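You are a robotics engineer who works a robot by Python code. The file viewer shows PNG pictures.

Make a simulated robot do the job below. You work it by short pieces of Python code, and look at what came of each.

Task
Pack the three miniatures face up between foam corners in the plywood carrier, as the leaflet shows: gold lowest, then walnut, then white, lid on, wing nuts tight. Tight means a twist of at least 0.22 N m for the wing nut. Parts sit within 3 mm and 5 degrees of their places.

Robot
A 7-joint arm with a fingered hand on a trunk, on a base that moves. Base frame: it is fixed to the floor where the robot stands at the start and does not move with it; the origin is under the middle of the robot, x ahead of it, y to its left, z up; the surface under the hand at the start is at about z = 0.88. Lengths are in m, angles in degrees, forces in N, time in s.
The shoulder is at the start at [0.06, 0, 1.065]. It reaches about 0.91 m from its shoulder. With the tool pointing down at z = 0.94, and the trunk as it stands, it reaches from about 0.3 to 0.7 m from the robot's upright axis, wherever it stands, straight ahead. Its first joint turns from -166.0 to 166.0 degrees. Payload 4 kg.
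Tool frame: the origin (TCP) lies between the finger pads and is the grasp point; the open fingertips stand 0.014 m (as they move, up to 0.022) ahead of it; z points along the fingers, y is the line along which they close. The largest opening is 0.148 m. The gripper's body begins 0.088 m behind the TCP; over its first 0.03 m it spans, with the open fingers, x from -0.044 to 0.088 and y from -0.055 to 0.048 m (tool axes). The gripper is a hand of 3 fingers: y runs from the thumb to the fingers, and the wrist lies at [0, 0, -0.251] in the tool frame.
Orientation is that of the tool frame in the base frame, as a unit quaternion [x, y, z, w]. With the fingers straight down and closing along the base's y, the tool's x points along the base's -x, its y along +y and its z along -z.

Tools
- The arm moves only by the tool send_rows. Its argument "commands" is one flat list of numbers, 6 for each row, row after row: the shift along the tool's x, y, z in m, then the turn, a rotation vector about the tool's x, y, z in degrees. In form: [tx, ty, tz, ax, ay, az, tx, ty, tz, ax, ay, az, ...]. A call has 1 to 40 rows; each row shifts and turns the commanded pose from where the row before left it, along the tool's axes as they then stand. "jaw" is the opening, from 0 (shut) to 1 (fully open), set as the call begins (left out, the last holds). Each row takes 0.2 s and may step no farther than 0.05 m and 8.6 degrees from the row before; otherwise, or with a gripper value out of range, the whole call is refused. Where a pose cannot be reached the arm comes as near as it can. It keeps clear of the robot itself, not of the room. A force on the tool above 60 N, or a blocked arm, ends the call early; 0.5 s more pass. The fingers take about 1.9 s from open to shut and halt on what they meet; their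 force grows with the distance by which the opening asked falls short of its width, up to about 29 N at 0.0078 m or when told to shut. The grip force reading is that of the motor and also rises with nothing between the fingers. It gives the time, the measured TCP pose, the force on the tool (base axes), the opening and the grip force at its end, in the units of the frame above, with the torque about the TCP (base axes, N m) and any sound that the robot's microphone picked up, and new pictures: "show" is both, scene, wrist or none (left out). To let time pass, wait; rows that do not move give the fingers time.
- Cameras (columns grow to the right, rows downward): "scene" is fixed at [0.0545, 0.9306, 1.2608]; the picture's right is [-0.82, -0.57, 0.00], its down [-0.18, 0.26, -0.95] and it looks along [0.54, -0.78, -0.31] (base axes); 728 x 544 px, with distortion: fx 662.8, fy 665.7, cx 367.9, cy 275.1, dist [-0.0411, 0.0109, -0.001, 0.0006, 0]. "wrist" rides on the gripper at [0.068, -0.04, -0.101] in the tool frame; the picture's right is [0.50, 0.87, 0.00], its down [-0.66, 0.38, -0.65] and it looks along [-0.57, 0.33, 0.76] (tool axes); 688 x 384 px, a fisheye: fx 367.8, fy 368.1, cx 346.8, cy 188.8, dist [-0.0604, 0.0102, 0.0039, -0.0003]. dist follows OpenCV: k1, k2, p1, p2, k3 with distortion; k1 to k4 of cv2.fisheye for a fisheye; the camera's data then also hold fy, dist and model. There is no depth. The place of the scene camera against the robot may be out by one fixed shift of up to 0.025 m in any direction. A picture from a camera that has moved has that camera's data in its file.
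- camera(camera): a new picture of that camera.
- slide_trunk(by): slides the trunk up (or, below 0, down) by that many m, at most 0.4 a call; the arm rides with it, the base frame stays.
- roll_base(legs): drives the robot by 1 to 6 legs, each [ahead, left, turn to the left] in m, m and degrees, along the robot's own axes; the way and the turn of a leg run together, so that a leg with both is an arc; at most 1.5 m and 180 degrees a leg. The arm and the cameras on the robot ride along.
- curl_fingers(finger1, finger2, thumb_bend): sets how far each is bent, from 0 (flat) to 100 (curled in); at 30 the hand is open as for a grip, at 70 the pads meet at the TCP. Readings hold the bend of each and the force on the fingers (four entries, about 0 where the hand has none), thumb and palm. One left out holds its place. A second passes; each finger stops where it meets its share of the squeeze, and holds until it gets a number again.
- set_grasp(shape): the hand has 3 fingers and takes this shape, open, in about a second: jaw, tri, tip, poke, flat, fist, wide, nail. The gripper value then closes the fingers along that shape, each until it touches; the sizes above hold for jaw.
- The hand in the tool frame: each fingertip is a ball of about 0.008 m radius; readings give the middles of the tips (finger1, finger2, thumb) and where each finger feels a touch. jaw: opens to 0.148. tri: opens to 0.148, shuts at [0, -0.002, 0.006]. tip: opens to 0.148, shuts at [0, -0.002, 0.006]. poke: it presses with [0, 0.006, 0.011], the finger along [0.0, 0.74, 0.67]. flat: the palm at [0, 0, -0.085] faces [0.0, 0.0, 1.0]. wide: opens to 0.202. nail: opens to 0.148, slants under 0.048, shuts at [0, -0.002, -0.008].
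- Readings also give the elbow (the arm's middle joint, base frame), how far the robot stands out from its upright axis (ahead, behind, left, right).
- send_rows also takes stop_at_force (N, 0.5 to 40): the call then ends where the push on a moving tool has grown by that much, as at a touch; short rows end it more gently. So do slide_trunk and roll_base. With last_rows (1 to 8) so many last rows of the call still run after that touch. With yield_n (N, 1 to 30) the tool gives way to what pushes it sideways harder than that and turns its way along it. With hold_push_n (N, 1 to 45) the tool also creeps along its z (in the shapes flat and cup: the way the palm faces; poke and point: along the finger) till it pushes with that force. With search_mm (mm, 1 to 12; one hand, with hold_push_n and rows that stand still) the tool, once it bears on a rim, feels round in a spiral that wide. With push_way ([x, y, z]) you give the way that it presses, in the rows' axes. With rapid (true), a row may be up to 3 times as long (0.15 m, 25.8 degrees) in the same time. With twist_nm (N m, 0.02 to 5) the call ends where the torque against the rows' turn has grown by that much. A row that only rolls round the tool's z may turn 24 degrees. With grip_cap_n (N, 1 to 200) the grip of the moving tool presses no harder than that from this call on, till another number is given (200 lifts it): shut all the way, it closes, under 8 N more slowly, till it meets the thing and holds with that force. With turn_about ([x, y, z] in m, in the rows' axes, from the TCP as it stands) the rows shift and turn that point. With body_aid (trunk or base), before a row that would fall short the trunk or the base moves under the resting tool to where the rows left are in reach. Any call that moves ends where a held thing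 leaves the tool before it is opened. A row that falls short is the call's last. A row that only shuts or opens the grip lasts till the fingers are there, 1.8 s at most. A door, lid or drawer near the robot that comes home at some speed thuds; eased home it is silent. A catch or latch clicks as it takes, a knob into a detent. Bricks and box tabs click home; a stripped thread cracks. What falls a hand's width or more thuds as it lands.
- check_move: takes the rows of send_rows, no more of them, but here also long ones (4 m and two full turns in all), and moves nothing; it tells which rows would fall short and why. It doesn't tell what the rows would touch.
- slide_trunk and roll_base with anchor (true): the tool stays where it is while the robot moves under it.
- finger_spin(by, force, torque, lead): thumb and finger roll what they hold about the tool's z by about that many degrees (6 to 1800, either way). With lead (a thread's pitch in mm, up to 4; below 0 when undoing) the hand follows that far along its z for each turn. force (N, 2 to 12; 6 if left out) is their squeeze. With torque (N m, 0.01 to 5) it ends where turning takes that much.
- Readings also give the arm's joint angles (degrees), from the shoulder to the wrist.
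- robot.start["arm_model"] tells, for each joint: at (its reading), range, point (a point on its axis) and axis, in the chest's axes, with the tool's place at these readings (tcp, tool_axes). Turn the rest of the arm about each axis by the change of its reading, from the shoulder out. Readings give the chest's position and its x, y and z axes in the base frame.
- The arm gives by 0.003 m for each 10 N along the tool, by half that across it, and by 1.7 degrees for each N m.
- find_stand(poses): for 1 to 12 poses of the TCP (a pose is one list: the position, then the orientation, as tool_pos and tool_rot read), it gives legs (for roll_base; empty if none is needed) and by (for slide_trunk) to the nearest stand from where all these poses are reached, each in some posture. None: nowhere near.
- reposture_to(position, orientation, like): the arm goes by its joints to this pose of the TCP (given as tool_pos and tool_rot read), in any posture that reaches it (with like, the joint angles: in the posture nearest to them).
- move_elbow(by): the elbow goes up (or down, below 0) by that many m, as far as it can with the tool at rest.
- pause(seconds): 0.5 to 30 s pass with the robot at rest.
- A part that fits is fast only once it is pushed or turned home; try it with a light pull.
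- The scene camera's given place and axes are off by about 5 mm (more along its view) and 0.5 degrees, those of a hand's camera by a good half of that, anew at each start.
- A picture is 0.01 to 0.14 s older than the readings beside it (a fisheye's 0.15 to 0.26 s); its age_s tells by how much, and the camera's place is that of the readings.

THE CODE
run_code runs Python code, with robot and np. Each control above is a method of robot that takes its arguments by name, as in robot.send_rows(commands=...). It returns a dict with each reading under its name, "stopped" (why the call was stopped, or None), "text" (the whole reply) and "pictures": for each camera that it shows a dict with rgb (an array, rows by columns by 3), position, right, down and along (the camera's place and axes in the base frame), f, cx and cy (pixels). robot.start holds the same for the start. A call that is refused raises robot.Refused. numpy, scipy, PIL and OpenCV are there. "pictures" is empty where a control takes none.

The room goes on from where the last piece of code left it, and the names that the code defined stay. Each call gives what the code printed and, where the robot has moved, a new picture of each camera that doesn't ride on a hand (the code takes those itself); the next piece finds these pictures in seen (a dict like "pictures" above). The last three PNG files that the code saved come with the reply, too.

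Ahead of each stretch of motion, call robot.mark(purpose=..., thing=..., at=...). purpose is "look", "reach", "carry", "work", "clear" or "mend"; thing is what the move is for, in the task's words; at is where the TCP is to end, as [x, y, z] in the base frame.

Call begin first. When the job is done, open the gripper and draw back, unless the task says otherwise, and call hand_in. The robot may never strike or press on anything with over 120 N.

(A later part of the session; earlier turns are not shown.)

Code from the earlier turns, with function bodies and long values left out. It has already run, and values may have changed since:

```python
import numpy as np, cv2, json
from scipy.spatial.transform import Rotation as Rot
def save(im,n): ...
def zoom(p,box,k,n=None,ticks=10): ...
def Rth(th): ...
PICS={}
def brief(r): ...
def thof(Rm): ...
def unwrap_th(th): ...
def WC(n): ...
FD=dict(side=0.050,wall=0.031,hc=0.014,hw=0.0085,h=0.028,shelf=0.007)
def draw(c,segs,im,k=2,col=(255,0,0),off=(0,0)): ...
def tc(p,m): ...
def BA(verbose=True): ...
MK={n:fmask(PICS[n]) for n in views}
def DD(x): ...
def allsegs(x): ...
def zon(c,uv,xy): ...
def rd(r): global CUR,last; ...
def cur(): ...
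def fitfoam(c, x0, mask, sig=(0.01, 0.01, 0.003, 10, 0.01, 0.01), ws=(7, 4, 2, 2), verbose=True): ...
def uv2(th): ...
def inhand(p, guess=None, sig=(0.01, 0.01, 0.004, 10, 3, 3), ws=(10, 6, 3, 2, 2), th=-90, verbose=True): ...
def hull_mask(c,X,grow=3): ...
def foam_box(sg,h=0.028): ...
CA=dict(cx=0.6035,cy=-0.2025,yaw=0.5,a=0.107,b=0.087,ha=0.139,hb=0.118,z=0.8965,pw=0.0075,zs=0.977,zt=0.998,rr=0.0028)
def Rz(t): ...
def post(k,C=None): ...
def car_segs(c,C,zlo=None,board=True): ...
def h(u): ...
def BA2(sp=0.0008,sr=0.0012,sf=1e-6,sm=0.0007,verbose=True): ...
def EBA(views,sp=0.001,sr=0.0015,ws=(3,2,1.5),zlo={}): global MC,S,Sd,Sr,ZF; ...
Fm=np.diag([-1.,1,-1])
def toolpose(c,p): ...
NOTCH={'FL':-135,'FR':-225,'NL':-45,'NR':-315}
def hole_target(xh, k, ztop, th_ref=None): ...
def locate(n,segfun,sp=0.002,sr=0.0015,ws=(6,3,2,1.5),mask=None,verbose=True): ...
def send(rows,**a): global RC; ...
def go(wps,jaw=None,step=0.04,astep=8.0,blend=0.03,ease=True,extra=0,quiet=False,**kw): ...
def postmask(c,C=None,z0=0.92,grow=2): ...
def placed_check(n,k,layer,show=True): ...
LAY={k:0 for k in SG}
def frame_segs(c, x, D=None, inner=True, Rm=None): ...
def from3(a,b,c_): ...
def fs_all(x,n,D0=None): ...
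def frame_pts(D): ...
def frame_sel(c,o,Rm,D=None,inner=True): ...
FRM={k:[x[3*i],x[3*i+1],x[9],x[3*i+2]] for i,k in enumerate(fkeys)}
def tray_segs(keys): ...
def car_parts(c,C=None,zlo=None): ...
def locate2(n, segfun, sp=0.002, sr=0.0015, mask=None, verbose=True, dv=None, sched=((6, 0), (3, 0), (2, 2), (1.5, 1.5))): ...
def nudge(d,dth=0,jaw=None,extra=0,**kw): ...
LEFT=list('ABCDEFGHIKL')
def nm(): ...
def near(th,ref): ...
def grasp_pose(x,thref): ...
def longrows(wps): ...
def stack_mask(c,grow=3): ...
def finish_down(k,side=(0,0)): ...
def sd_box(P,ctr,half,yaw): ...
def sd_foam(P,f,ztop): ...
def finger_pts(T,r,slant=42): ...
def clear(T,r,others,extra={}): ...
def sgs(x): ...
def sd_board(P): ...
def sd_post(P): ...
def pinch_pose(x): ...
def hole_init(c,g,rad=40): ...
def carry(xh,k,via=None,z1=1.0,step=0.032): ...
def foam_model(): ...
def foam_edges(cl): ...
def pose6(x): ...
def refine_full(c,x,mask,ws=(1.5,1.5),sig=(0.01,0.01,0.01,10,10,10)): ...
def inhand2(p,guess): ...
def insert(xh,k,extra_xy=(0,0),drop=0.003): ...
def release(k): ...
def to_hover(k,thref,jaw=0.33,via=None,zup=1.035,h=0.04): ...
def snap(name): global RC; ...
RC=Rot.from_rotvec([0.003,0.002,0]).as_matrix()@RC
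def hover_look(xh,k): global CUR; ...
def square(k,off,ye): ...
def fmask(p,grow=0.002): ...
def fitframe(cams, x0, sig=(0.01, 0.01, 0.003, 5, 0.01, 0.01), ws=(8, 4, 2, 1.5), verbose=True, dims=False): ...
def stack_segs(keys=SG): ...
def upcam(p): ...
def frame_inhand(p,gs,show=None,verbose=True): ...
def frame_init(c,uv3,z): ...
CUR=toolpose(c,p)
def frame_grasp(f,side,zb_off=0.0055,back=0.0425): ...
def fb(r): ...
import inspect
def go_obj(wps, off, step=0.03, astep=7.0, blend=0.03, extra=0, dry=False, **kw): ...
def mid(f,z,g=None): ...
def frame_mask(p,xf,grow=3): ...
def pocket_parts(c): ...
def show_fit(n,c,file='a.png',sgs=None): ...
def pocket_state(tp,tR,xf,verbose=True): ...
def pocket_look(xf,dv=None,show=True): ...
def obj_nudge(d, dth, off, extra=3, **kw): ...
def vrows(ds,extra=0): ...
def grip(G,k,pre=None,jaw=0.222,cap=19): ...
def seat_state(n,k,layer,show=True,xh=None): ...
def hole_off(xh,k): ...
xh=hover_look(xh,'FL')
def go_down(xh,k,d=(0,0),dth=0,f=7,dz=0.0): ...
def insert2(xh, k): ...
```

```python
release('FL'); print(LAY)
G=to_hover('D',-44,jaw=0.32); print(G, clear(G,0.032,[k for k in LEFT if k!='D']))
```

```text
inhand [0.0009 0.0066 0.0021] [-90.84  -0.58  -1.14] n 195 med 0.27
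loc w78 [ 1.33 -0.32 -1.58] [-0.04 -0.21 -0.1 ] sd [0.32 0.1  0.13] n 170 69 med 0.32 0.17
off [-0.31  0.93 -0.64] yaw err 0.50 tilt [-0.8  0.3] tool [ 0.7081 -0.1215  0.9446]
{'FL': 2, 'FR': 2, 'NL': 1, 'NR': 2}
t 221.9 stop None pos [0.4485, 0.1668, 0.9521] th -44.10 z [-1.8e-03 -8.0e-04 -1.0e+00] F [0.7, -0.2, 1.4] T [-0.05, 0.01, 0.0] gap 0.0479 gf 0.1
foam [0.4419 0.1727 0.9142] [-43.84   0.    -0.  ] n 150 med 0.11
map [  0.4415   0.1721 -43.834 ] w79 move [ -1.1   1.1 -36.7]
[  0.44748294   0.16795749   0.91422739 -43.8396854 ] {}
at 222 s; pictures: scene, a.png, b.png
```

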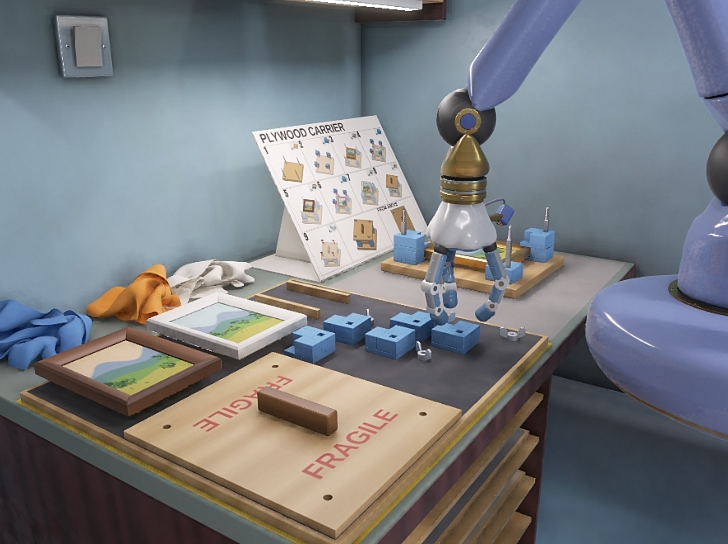

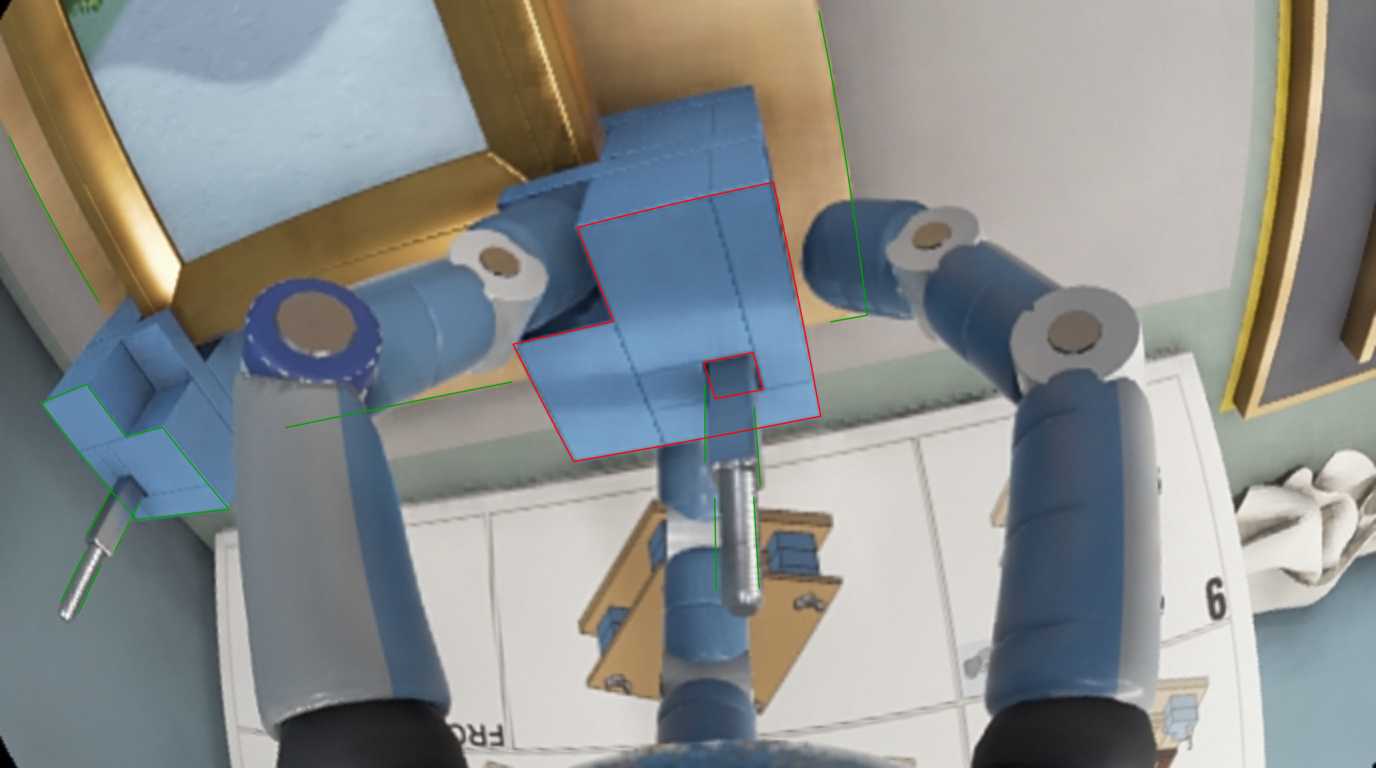

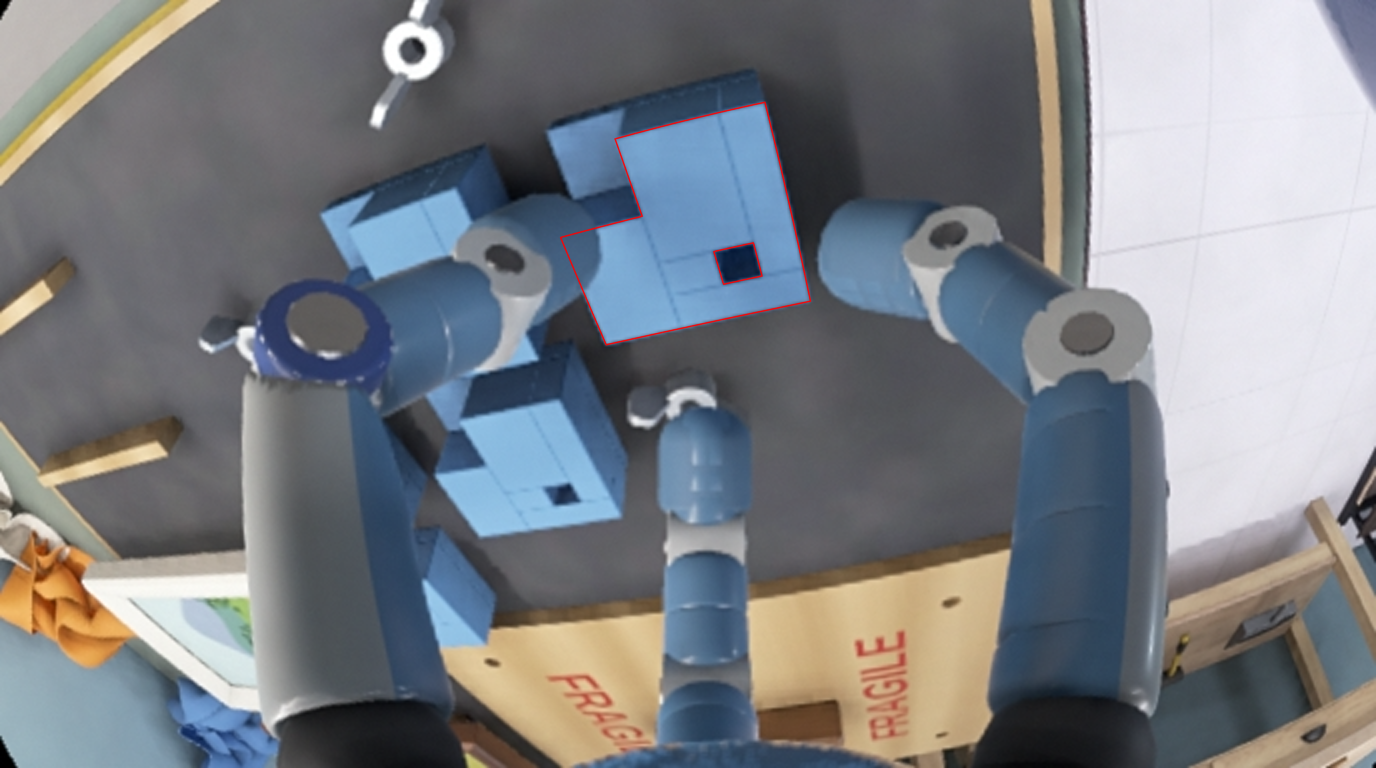

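```python
xh=grip(G,'D',jaw=0.232,cap=200)
xh=carry(xh,'NL')
assert abs(xh[2])<0.005 and max(abs(xh[4:]))<4
off,ye,c=insert2(xh,'NL')
```

```text
t 223.9 stop None pos [0.4456, 0.17, 0.9166] th -44.10 z [-1.8e-03 -8.0e-04 -1.0e+00] F [0.7, -0.1, -0.5] T [0.02, 0.02, -0.03] gap 0.0479 gf 0.1
[11.4, 11.9, 0.0, 0.1, 12.9, 0.1] 0.0375 13.6 [[0.021, 0.0112, 0.0038], [-0.0206, 0.0113, 0.0051], [0.0004, -0.0229, 0.0041]]
inhand [-0.0007  0.0062  0.0011] [-88.15   0.61  -0.87] n 173 med 0.12
t 229.1 stop None pos [0.5024, -0.1206, 1.037] th -47.29 z [ 7.0e-04 -1.9e-03 -1.0e+00] F [0.2, -0.2, -0.4] T [0.02, 0.0, 0.02] gap 0.0353 gf 4.0
[0.7, 0.7, 0.1, 0.0, 2.1, 0.0] [[0.0223, 0.0116, 0.0046], [-0.0196, 0.0112, 0.0047], [0.0006, -0.0249, 0.0063]]
inhand [ 0.001   0.0061 -0.0027] [-8.962e+01  2.600e-01  6.000e-02] n 171 med 0.12
loc w81 [ 1.6  -0.61 -1.33] [ 0.03  0.03 -0.05] sd [0.26 0.31 0.25] n 80 4 med 0.10 0.78
w81 hole off [ 3.49000e+00 -8.40000e-01  1.03189e+03] tilt [ 6.e-04 -9.e-04 -1.e+00]
t 230.4 stop None pos [0.4987, -0.121, 1.0322] th -46.10 z [-0.0011 -0.0026 -1.    ] F [0.7, -0.1, 0.1] T [0.03, 0.0, 0.02] gap 0.034 gf 1.0
inhand [ 0.0015  0.0061 -0.0033] [-90.25   1.06   2.47] n 173 med 0.14
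loc w82 [ 0.39 -0.54 -0.65] [ 0.02  0.04 -0.05] sd [0.26 0.29 0.24] n 79 4 med 0.06 0.54
w82 hole off [ 6.40000e-01 -2.80000e-01  1.02754e+03] tilt [-1.e-04 -6.e-04 -1.e+00]
corr [0.  0.5]
t 235.0 stop None pos [0.498, -0.1198, 0.9504] th -45.23 z [-3.0e-04 -4.5e-03 -1.0e+00] F [-0.2, 0.7, 2.6] T [0.01, -0.02, -0.05] gap 0.0334 gf 0.5
[0.9, 1.3, 0.0, 0.0, 2.5, 0.0] [0.98, 0.28, 3.0]
inhand [ 0.0042  0.009  -0.0069] [-90.91   3.6   -3.53] n 112 med 0.13
loc w83 [ 0.64 -5.72  4.86] [-0.07 -0.21  0.02] sd [0.31 0.39 0.36] n 106 23 med 0.24 1.56
off [-0.3  -5.21  5.64] yaw err -0.68 tilt [-1.  -0.3] tool [ 0.4997 -0.1263  0.9545]
at 235 s; pictures: scene, a.png
```

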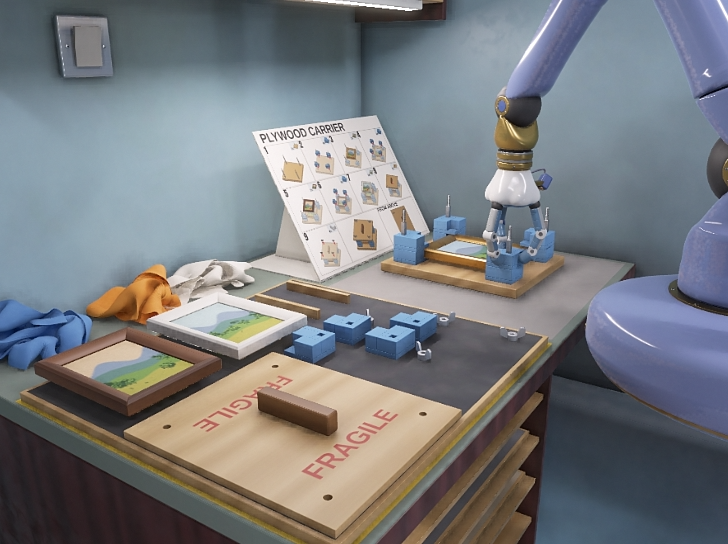

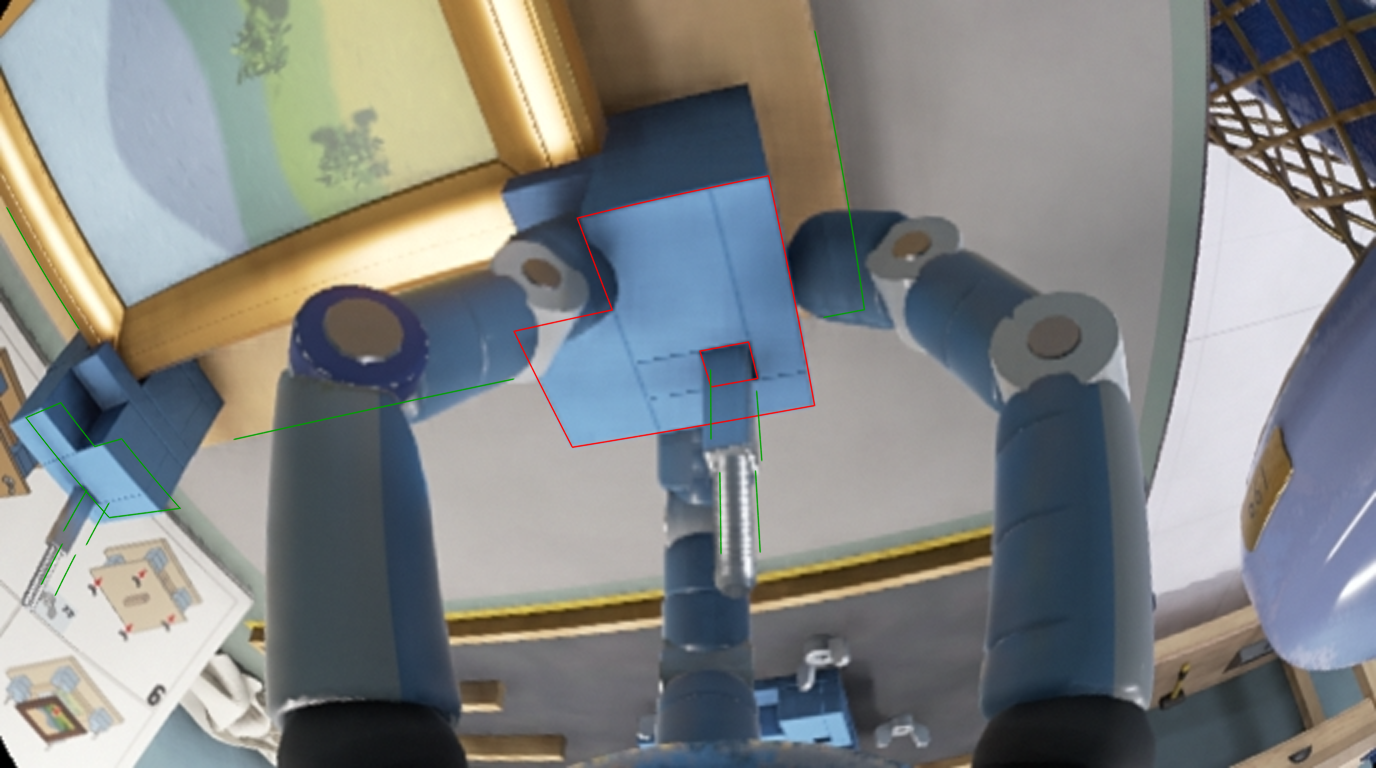

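```python
n='w83'; p=PICS[n]
for g in [(0.001,0.006,-0.001,-90),(0.001,0.006,0.002,-90)]:
    off,ye,c=seat_state(n,'NL',2,xh=np.array(g))
```

```text
inhand [ 0.0042  0.009  -0.0069] [-90.91   3.6   -3.53] n 112 med 0.13
loc w83 [ 0.64 -5.72  4.86] [-0.07 -0.21  0.02] sd [0.31 0.39 0.36] n 106 23 med 0.24 1.56
off [-0.3  -5.21  5.64] yaw err -0.68 tilt [-1.  -0.3] tool [ 0.4997 -0.1263  0.9545]
inhand [ 0.0014  0.0063 -0.0016] [-91.16  -0.39  -0.31] n 150 med 0.19
loc w83 [ 1.29 -1.36 -1.02] [ 0.31  0.22 -0.09] sd [0.19 0.39 0.21] n 136 36 med 0.18 0.14
off [-0.29 -0.16  0.13] yaw err -0.81 tilt [-0.6  0. ] tool [ 0.4997 -0.1213  0.949 ]
at 235 s; pictures: a.png
```

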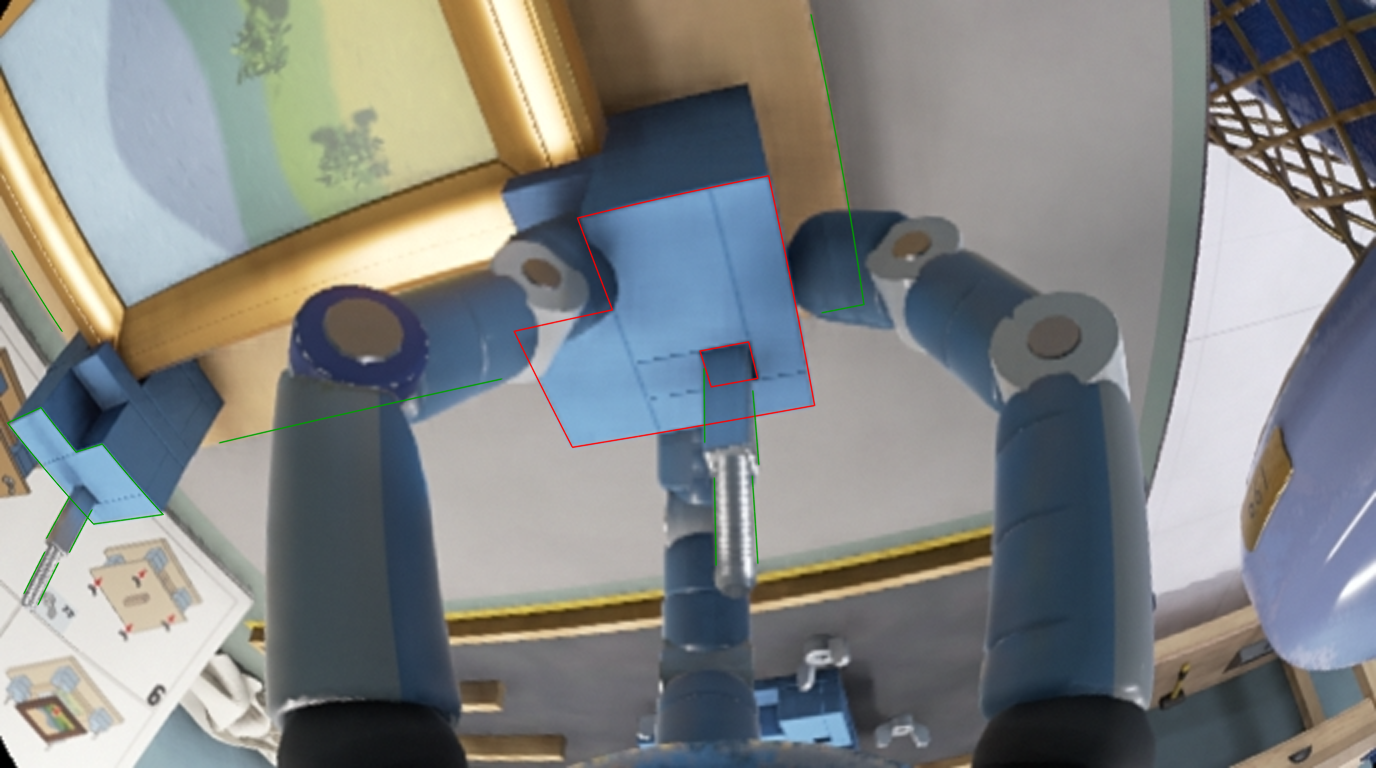

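```python
robot.mark(purpose='work',thing='foam corner',at=[float(t) for t in cur()[0]])
o=cur()[1]@Fm@np.array([0.0014,0.0063,0]); r=nudge(o-Rz(0.9)@o+[-0.0003,0.0004,0],dth=0.9,extra=1)
robot.mark(purpose='clear',thing='foam corner',at=[0.4997,-0.1213,1.04])
r=send([0]*12,jaw=0.34); n=nm(); snap(n); off,ye,c=seat_state(n,'NL',2,xh=np.array((0.001,0.006,0.002,-90))); LAY['NL']+=1; print(LAY)
def pose_list(T): return [float(v) for v in T[:3]]+[float(v) for v in Rot.from_matrix(Rth(T[3])).as_quat()]
Tw=frame_grasp(FRM['walnut'],-1,zb_off=0.0125); print(Tw)
ps=[pose_list(Tw),pose_list(Tw+[0,0,0.05,0]),pose_list([0.5626,-0.205,1.03,179.5]),pose_list([0.5626,-0.205,0.94,179.5])]
print(robot.find_stand(poses=ps)['text'])
```

```text
inhand [0.0016 0.0065 0.    ] [-91.61  -0.17  -0.12] n 200 med 0.13
loc w84 [ 1.82 -1.46 -0.56] [ 0.26  0.09 -0.03] sd [0.13 0.26 0.17] n 144 51 med 0.21 0.17
off [-0.38  0.05 -0.19] yaw err -0.27 tilt [-0.2  0. ] tool [ 0.4997 -0.1215  0.9474]
{'FL': 2, 'FR': 2, 'NL': 2, 'NR': 2}
[  0.68911944   0.4988625    0.91643494 181.04180778]
legs: [[0.075, 0.15, 0.0]]
by: 0.0
at 237 s; pictures: scene, a.png
```

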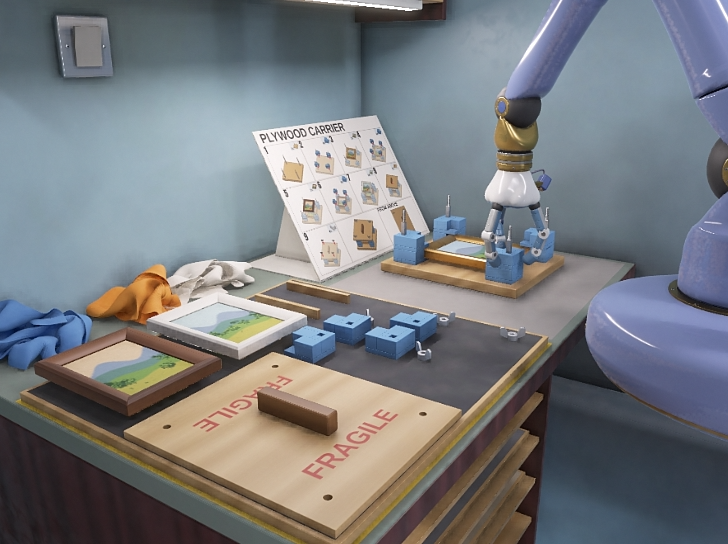

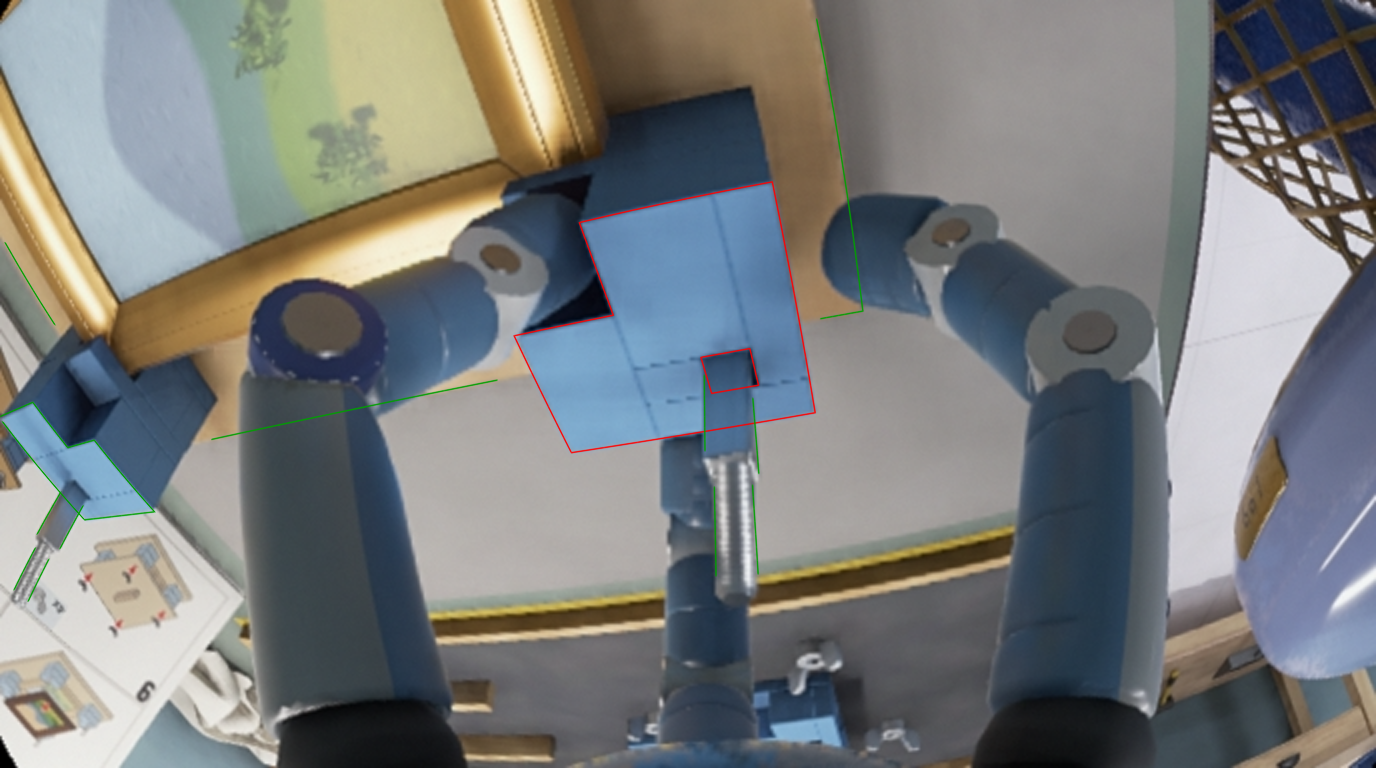

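```python
p0=cur()[0]; th0=unwrap_th(thof(RC))
r=go([(p0[0],p0[1],1.04,th0)],step=0.04)
robot.mark(purpose='reach',thing='walnut miniature',at=[0.689,0.499,0.9165])
r=rd(robot.roll_base(legs=[[0.0,0.2,0.0]])); print(r['text'])
```

```text
t 238.4 stop None pos [0.4959, -0.1186, 1.0406] th -44.35 z [-0.0016  0.0037 -1.    ] F [0.0, 0.2, -0.5] T [-0.01, -0.05, 0.01] gap 0.051 gf 0.1
time_s: 240.3
tool_pos: [0.4951, 0.0858, 1.0399]
tool_rot: [-0.39, 0.921, 0.002, 0.0]
ft_force: [0.0, 0.0, 0.9]
wrist_torque: [0.02, 0.01, 0.0]
finger_gap: 0.051
gripper_force: 0.1
shape: jaw
bend: [56.0, 57.0, 56.0]
finger forces: [0.0, 0.0, 0.0, 0.1, 0.0, 0.0]
fingertips: [[0.0284, 0.0167, 0.0061], [-0.0279, 0.0174, 0.0055], [0.0012, -0.0318, 0.0056]]
joint angles: [9.9, 12.9, -9.4, 116.8, 2.9, 50.7, -156.6]
elbow: [0.2391, 0.1804, 1.4683]
trunk travel left (down, up): [-0.584, 0.006]
robot x, y, heading: [0.074, 0.2029, 0.1]
stands out: [0.482, 0.324, 0.328, 0.328]
chest position: [0.0721, 0.2034, 1.1486]
chest axes: [[1.0, 0.0031, -0.0001], [-0.0031, 1.0, 0.0006], [0.0001, -0.0006, 1.0]]
at 240 s; pictures: scene
```

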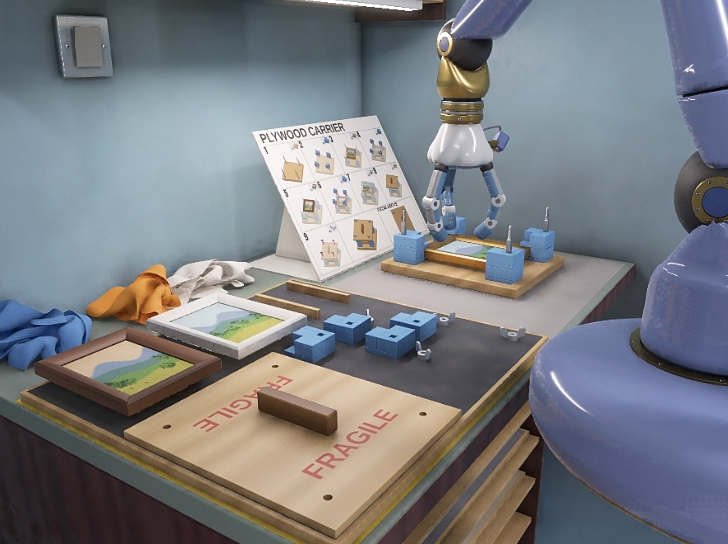

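```python
def unwrap_th(th):
    j=last['joint angles']; p,_=cur(); cy=last['chest position'][1]; az=np.degrees(np.arctan2(p[1]-cy,p[0]-0.13))
    return th+360*np.round((-183.9-j[6]+az-th)/360)
n=nm(); p=snap(n); RC=p['R'].copy(); print(n,thof(RC),unwrap_th(thof(RC)))
Tw=frame_grasp(FRM['walnut'],-1,zb_off=0.0125,back=0.040); Tw[3]-=360; print(Tw)
p0=cur()[0]; th0=unwrap_th(thof(RC))
r=go([(p0[0]+0.8*(Tw[0]-p0[0]),p0[1]+0.8*(Tw[1]-p0[1]),1.02,th0+0.88*(Tw[3]-th0)),(Tw[0],Tw[1],0.962,Tw[3])],jaw=1.0,blend=0.04,extra=3)
n=nm(); p=snap(n); c=WC(n); print(n); MK[n]=fmask(p)
im=cv2.resize(p['rgb'],None,fx=2,fy=2,interpolation=cv2.INTER_CUBIC); save(im.copy(),'b.png')
x,sgl=fitframe([(c,MK[n])],[*FRM['walnut'][:2],0.906,FRM['walnut'][3]],sig=(0.01,0.01,0.003,5,0.01,0.01),ws=(10,6,3,2,1.5))
draw(c,sgl[0],im); save(im,'a.png')
```

```text
w85 -44.04014868323723 -44.04014868323723
[   0.69161903    0.49890795    0.91643494 -178.95819222]
t 244.8 stop None pos [0.6885, 0.4982, 0.9613] th -178.87 z [-0.0014  0.0014 -1.    ] F [0.9, -0.1, -0.1] T [-0.01, -0.02, 0.01] gap 0.1474 gf 0.0
w86
frame [0.7286 0.4976 0.9075] [ 1.5  -0.45  0.  ] n [547] med 0.18
at 245 s; pictures: scene, b.png, a.png
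```

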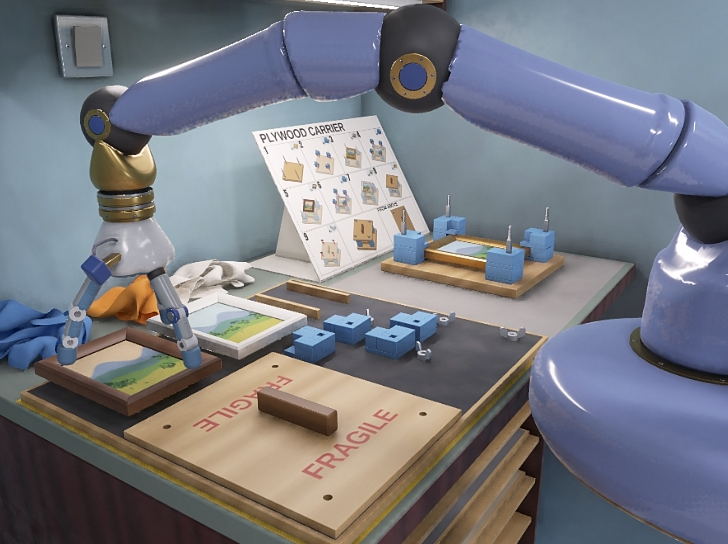

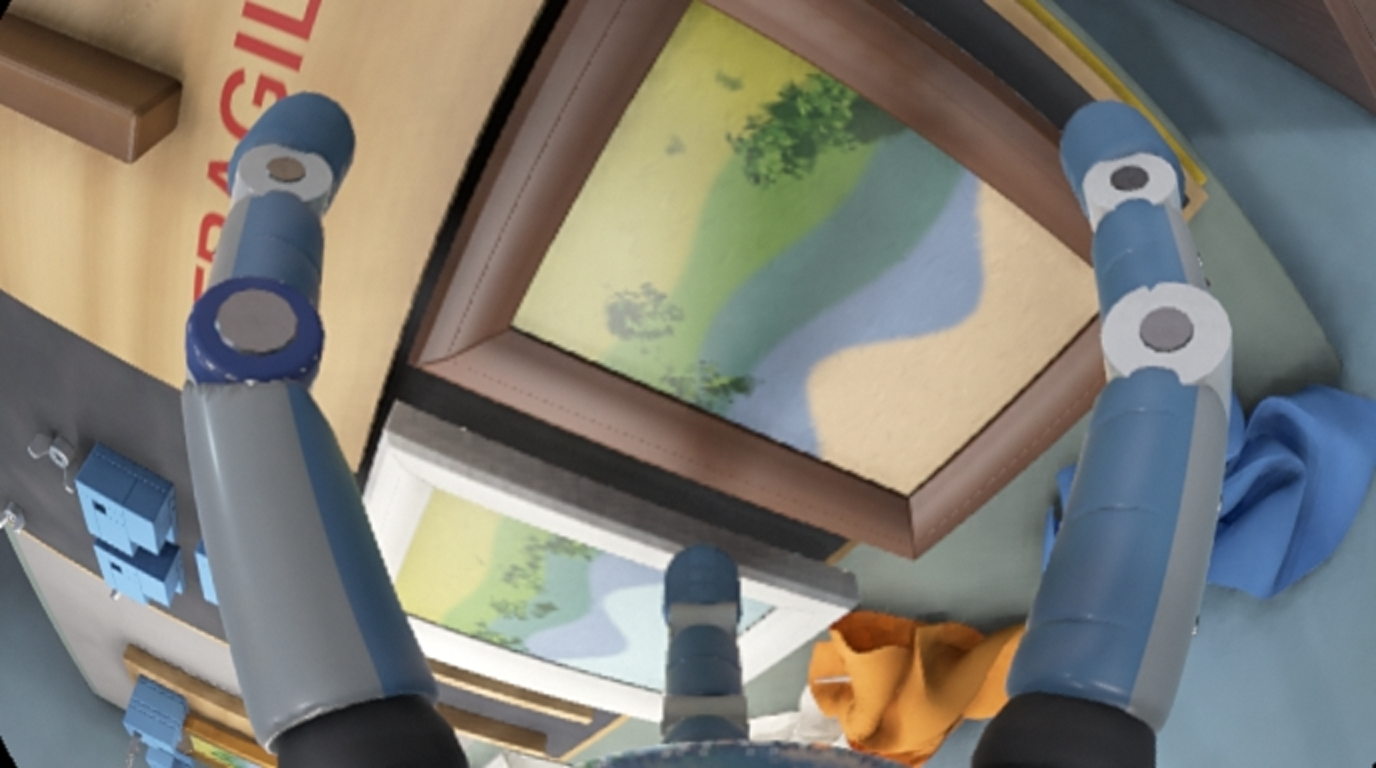

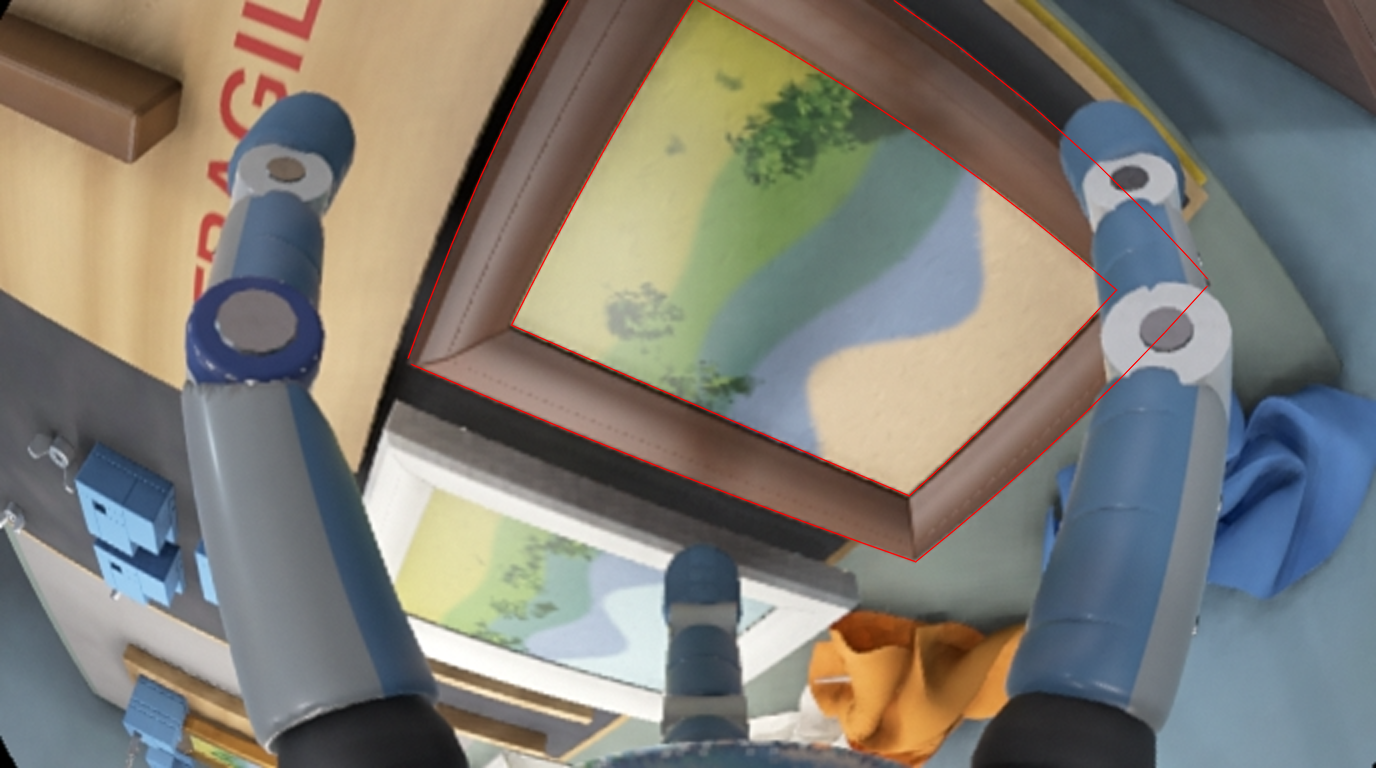

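```python
FRM['walnut']=list(x[:4])
xw,sw=fitframe([(c,MK[n])],[0.732,0.327,0.9075,1.5],sig=(0.01,0.01,0.001,5,0.01,0.01),ws=(6,3,2,1.5))
Tw=frame_grasp(FRM['walnut'],-1,zb_off=0.0092,back=0.0372); Tw[3]-=360; print(Tw)
r=rd(robot.curl_fingers(finger1=18,finger2=18,thumb_bend=38)); fb(r)
p0=cur()[0]
r=go([(Tw[0],Tw[1],0.945,Tw[3]),Tw],step=0.012,blend=0.004,stop_at_force=4,extra=3); fb(r)
n=nm(); p=snap(n); xf=frame_inhand(p,[np.array([0,0.0372,-0.0092,90,0,0])],show='a.png')
```

```text
frame [0.7325 0.3283 0.9083] [ 1.41 -0.62  0.  ] n [311] med 0.25 
[   0.6914228     0.49659213    0.91672601 -178.50048576]
{'time_s': 246.1, 'stopped': None, 'finger forces': [0.0, 0.1, 0.0, 0.0, 0.0, 0.1], 'fingertips': [[0.0835, 0.0485, -0.0008], [-0.0827, 0.0488, -0.0015], [0.0002, -0.072, 0.0058]], 'touch': None, 'gripper_force': 0.0, 'mean force': [0.12, -0.04, 0.03], 'shape': 'fingers'}
t 248.6 stop None pos [0.6944, 0.4972, 0.9164] th -178.87 z [-0.0014  0.0014 -1.    ] F [0.6, 0.9, 0.6] T [0.0, -0.02, 0.03] gap 0.1244 gf 0.1
{'time_s': 248.6, 'stopped': None, 'finger forces': [0.0, 0.1, 0.1, 0.1, 0.1, 0.0], 'fingertips': [[0.0835, 0.0485, -0.0008], [-0.0827, 0.0488, -0.0015], [-0.0001, -0.0639, 0.0052]], 'touch': None, 'gripper_force': 0.1, 'mean force': [-0.29, 0.13, -0.07], 'shape': 'fingers'}
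frame in hand [ 0.0008  0.0357 -0.0088] [90.04 -0.   -0.63] score 526
at 249 s; pictures: scene, a.png
```

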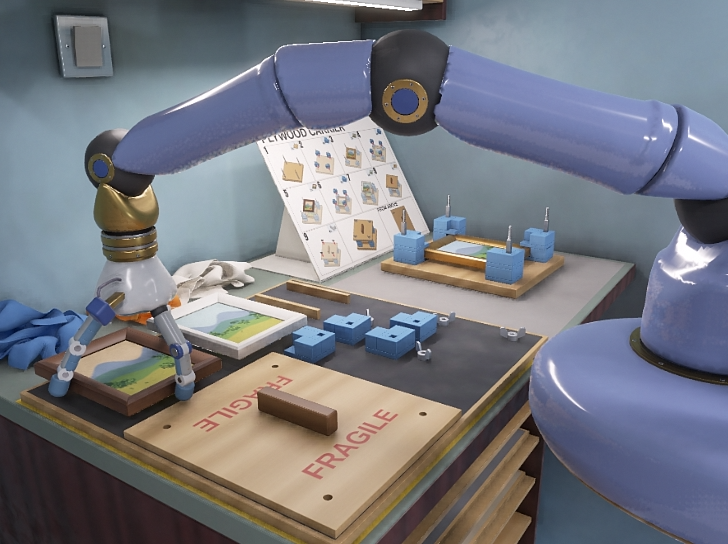

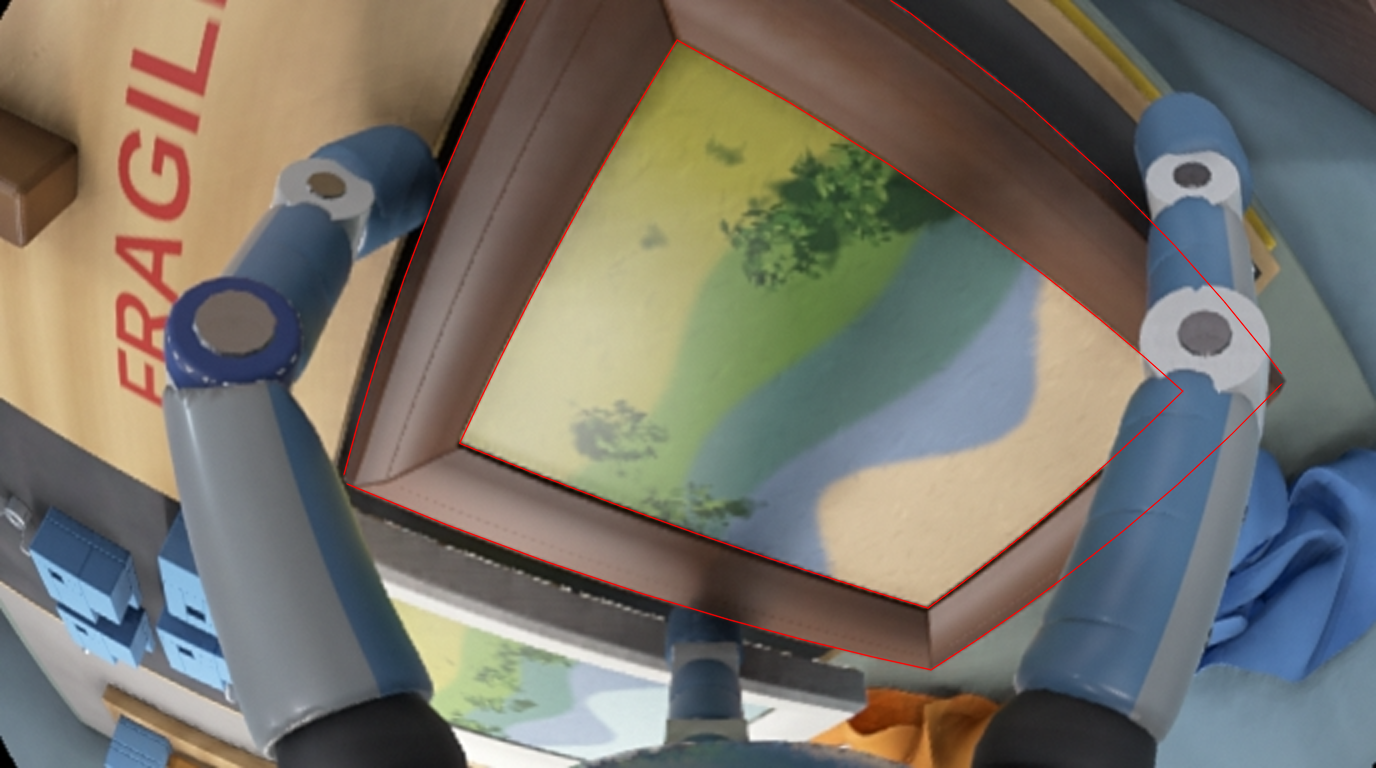

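```python
r=rd(robot.curl_fingers(finger1=40,finger2=40)); fb(r); print(r['bend'],r['tool_pos'])
n=nm(); p=snap(n); xf=frame_inhand(p,[xf],show='a.png')
```

```text
{'time_s': 249.9, 'stopped': None, 'finger forces': [9.0, 11.2, 0.0, 0.1, 5.8, 0.1], 'fingertips': [[0.0772, 0.0413, 0.0017], [-0.0756, 0.043, 0.0027], [-0.0003, -0.0635, 0.0029]], 'touch': [[0.0705, 0.0408, -0.0057], [-0.0688, 0.041, -0.0057], [0.0, -0.0574, 0.003]], 'gripper_force': 12.6, 'mean force': [0.39, -0.63, 0.62], 'shape': 'fingers'}
[25.0, 26.0, 39.0] [0.693, 0.4979, 0.9171]
frame in hand [ 0.0006  0.036  -0.0123] [90.02 -0.1  -2.54] score 373
at 250 s; pictures: scene, a.png
```

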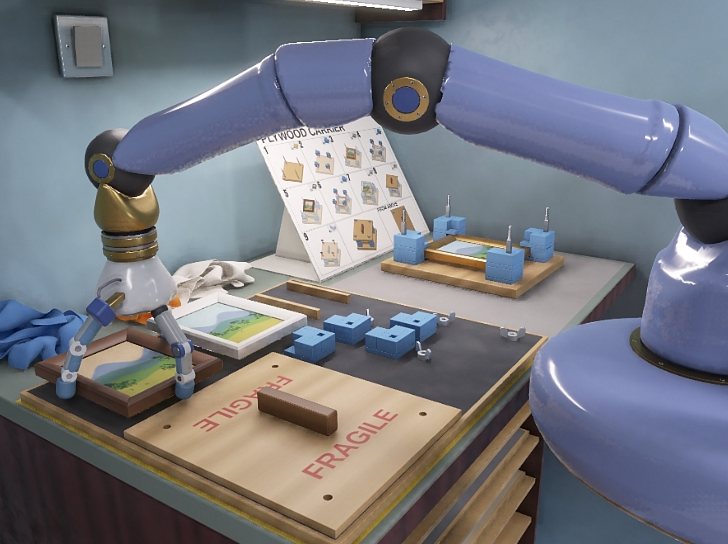

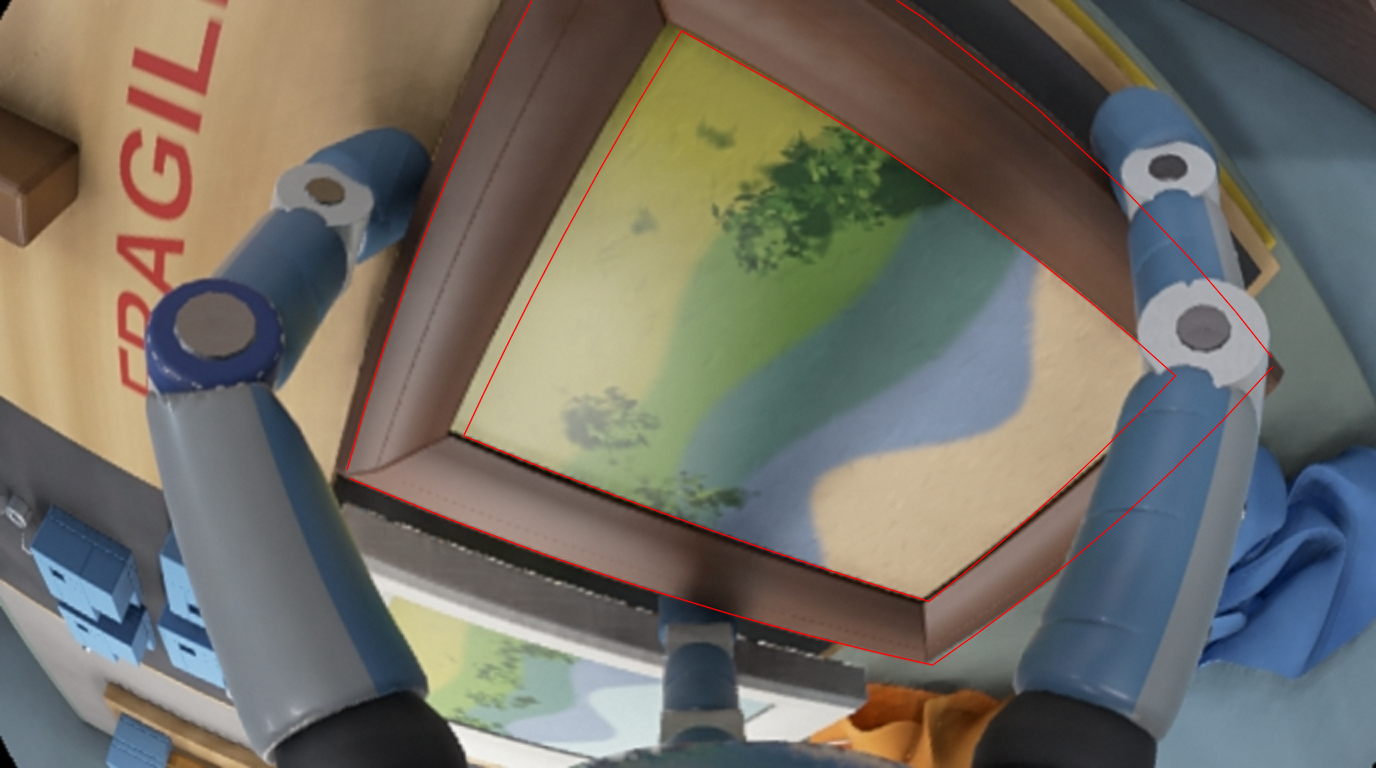

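```python
def gs(xf,d=0.003): return [xf]+[xf+np.r_[v,0,0,0] for v in([0,-d,0],[0,d,0],[d,0,0],[-d,0,0],[0,0,d],[0,0,-d])]
xf=frame_inhand(p,gs(np.array([-0.001,0.033,-0.009,90,0,-0.6])))
robot.mark(purpose='carry',thing='walnut miniature',at=[0.571,-0.205,0.941])
r=send(vrows([(0,0,0.004),(0,0,0.004)],3)); brief(r); fb(r)
n=nm(); p=snap(n); xf=frame_inhand(p,gs(xf,0.002),show='a.png')
```

```text
frame in hand [-0.0007  0.0328 -0.0094] [89.79 -0.36 -0.36] score 428
t 251.0 stop None pos [0.6934, 0.4969, 0.9243] th -178.87 z [-0.0028 -0.     -1.    ] F [-0.3, 0.2, -1.1] T [0.01, 0.11, -0.03] gap 0.116 gf 13.1
{'time_s': 251.0, 'stopped': None, 'finger forces': [9.6, 11.1, 0.1, 0.0, 5.8, 0.0], 'fingertips': [[0.0782, 0.0416, 0.0014], [-0.0756, 0.043, 0.0027], [-0.0003, -0.0635, 0.0029]], 'touch': [[0.071, 0.0413, -0.0064], [-0.0695, 0.0421, -0.0049], [0.0003, -0.0581, 0.0034]], 'gripper_force': 13.1, 'mean force': [-0.43, -0.17, -1.69], 'shape': 'fingers'}
frame in hand [-0.0009  0.0332 -0.0097] [89.92 -0.68 -0.43] score 461
at 251 s; pictures: scene, a.png
```

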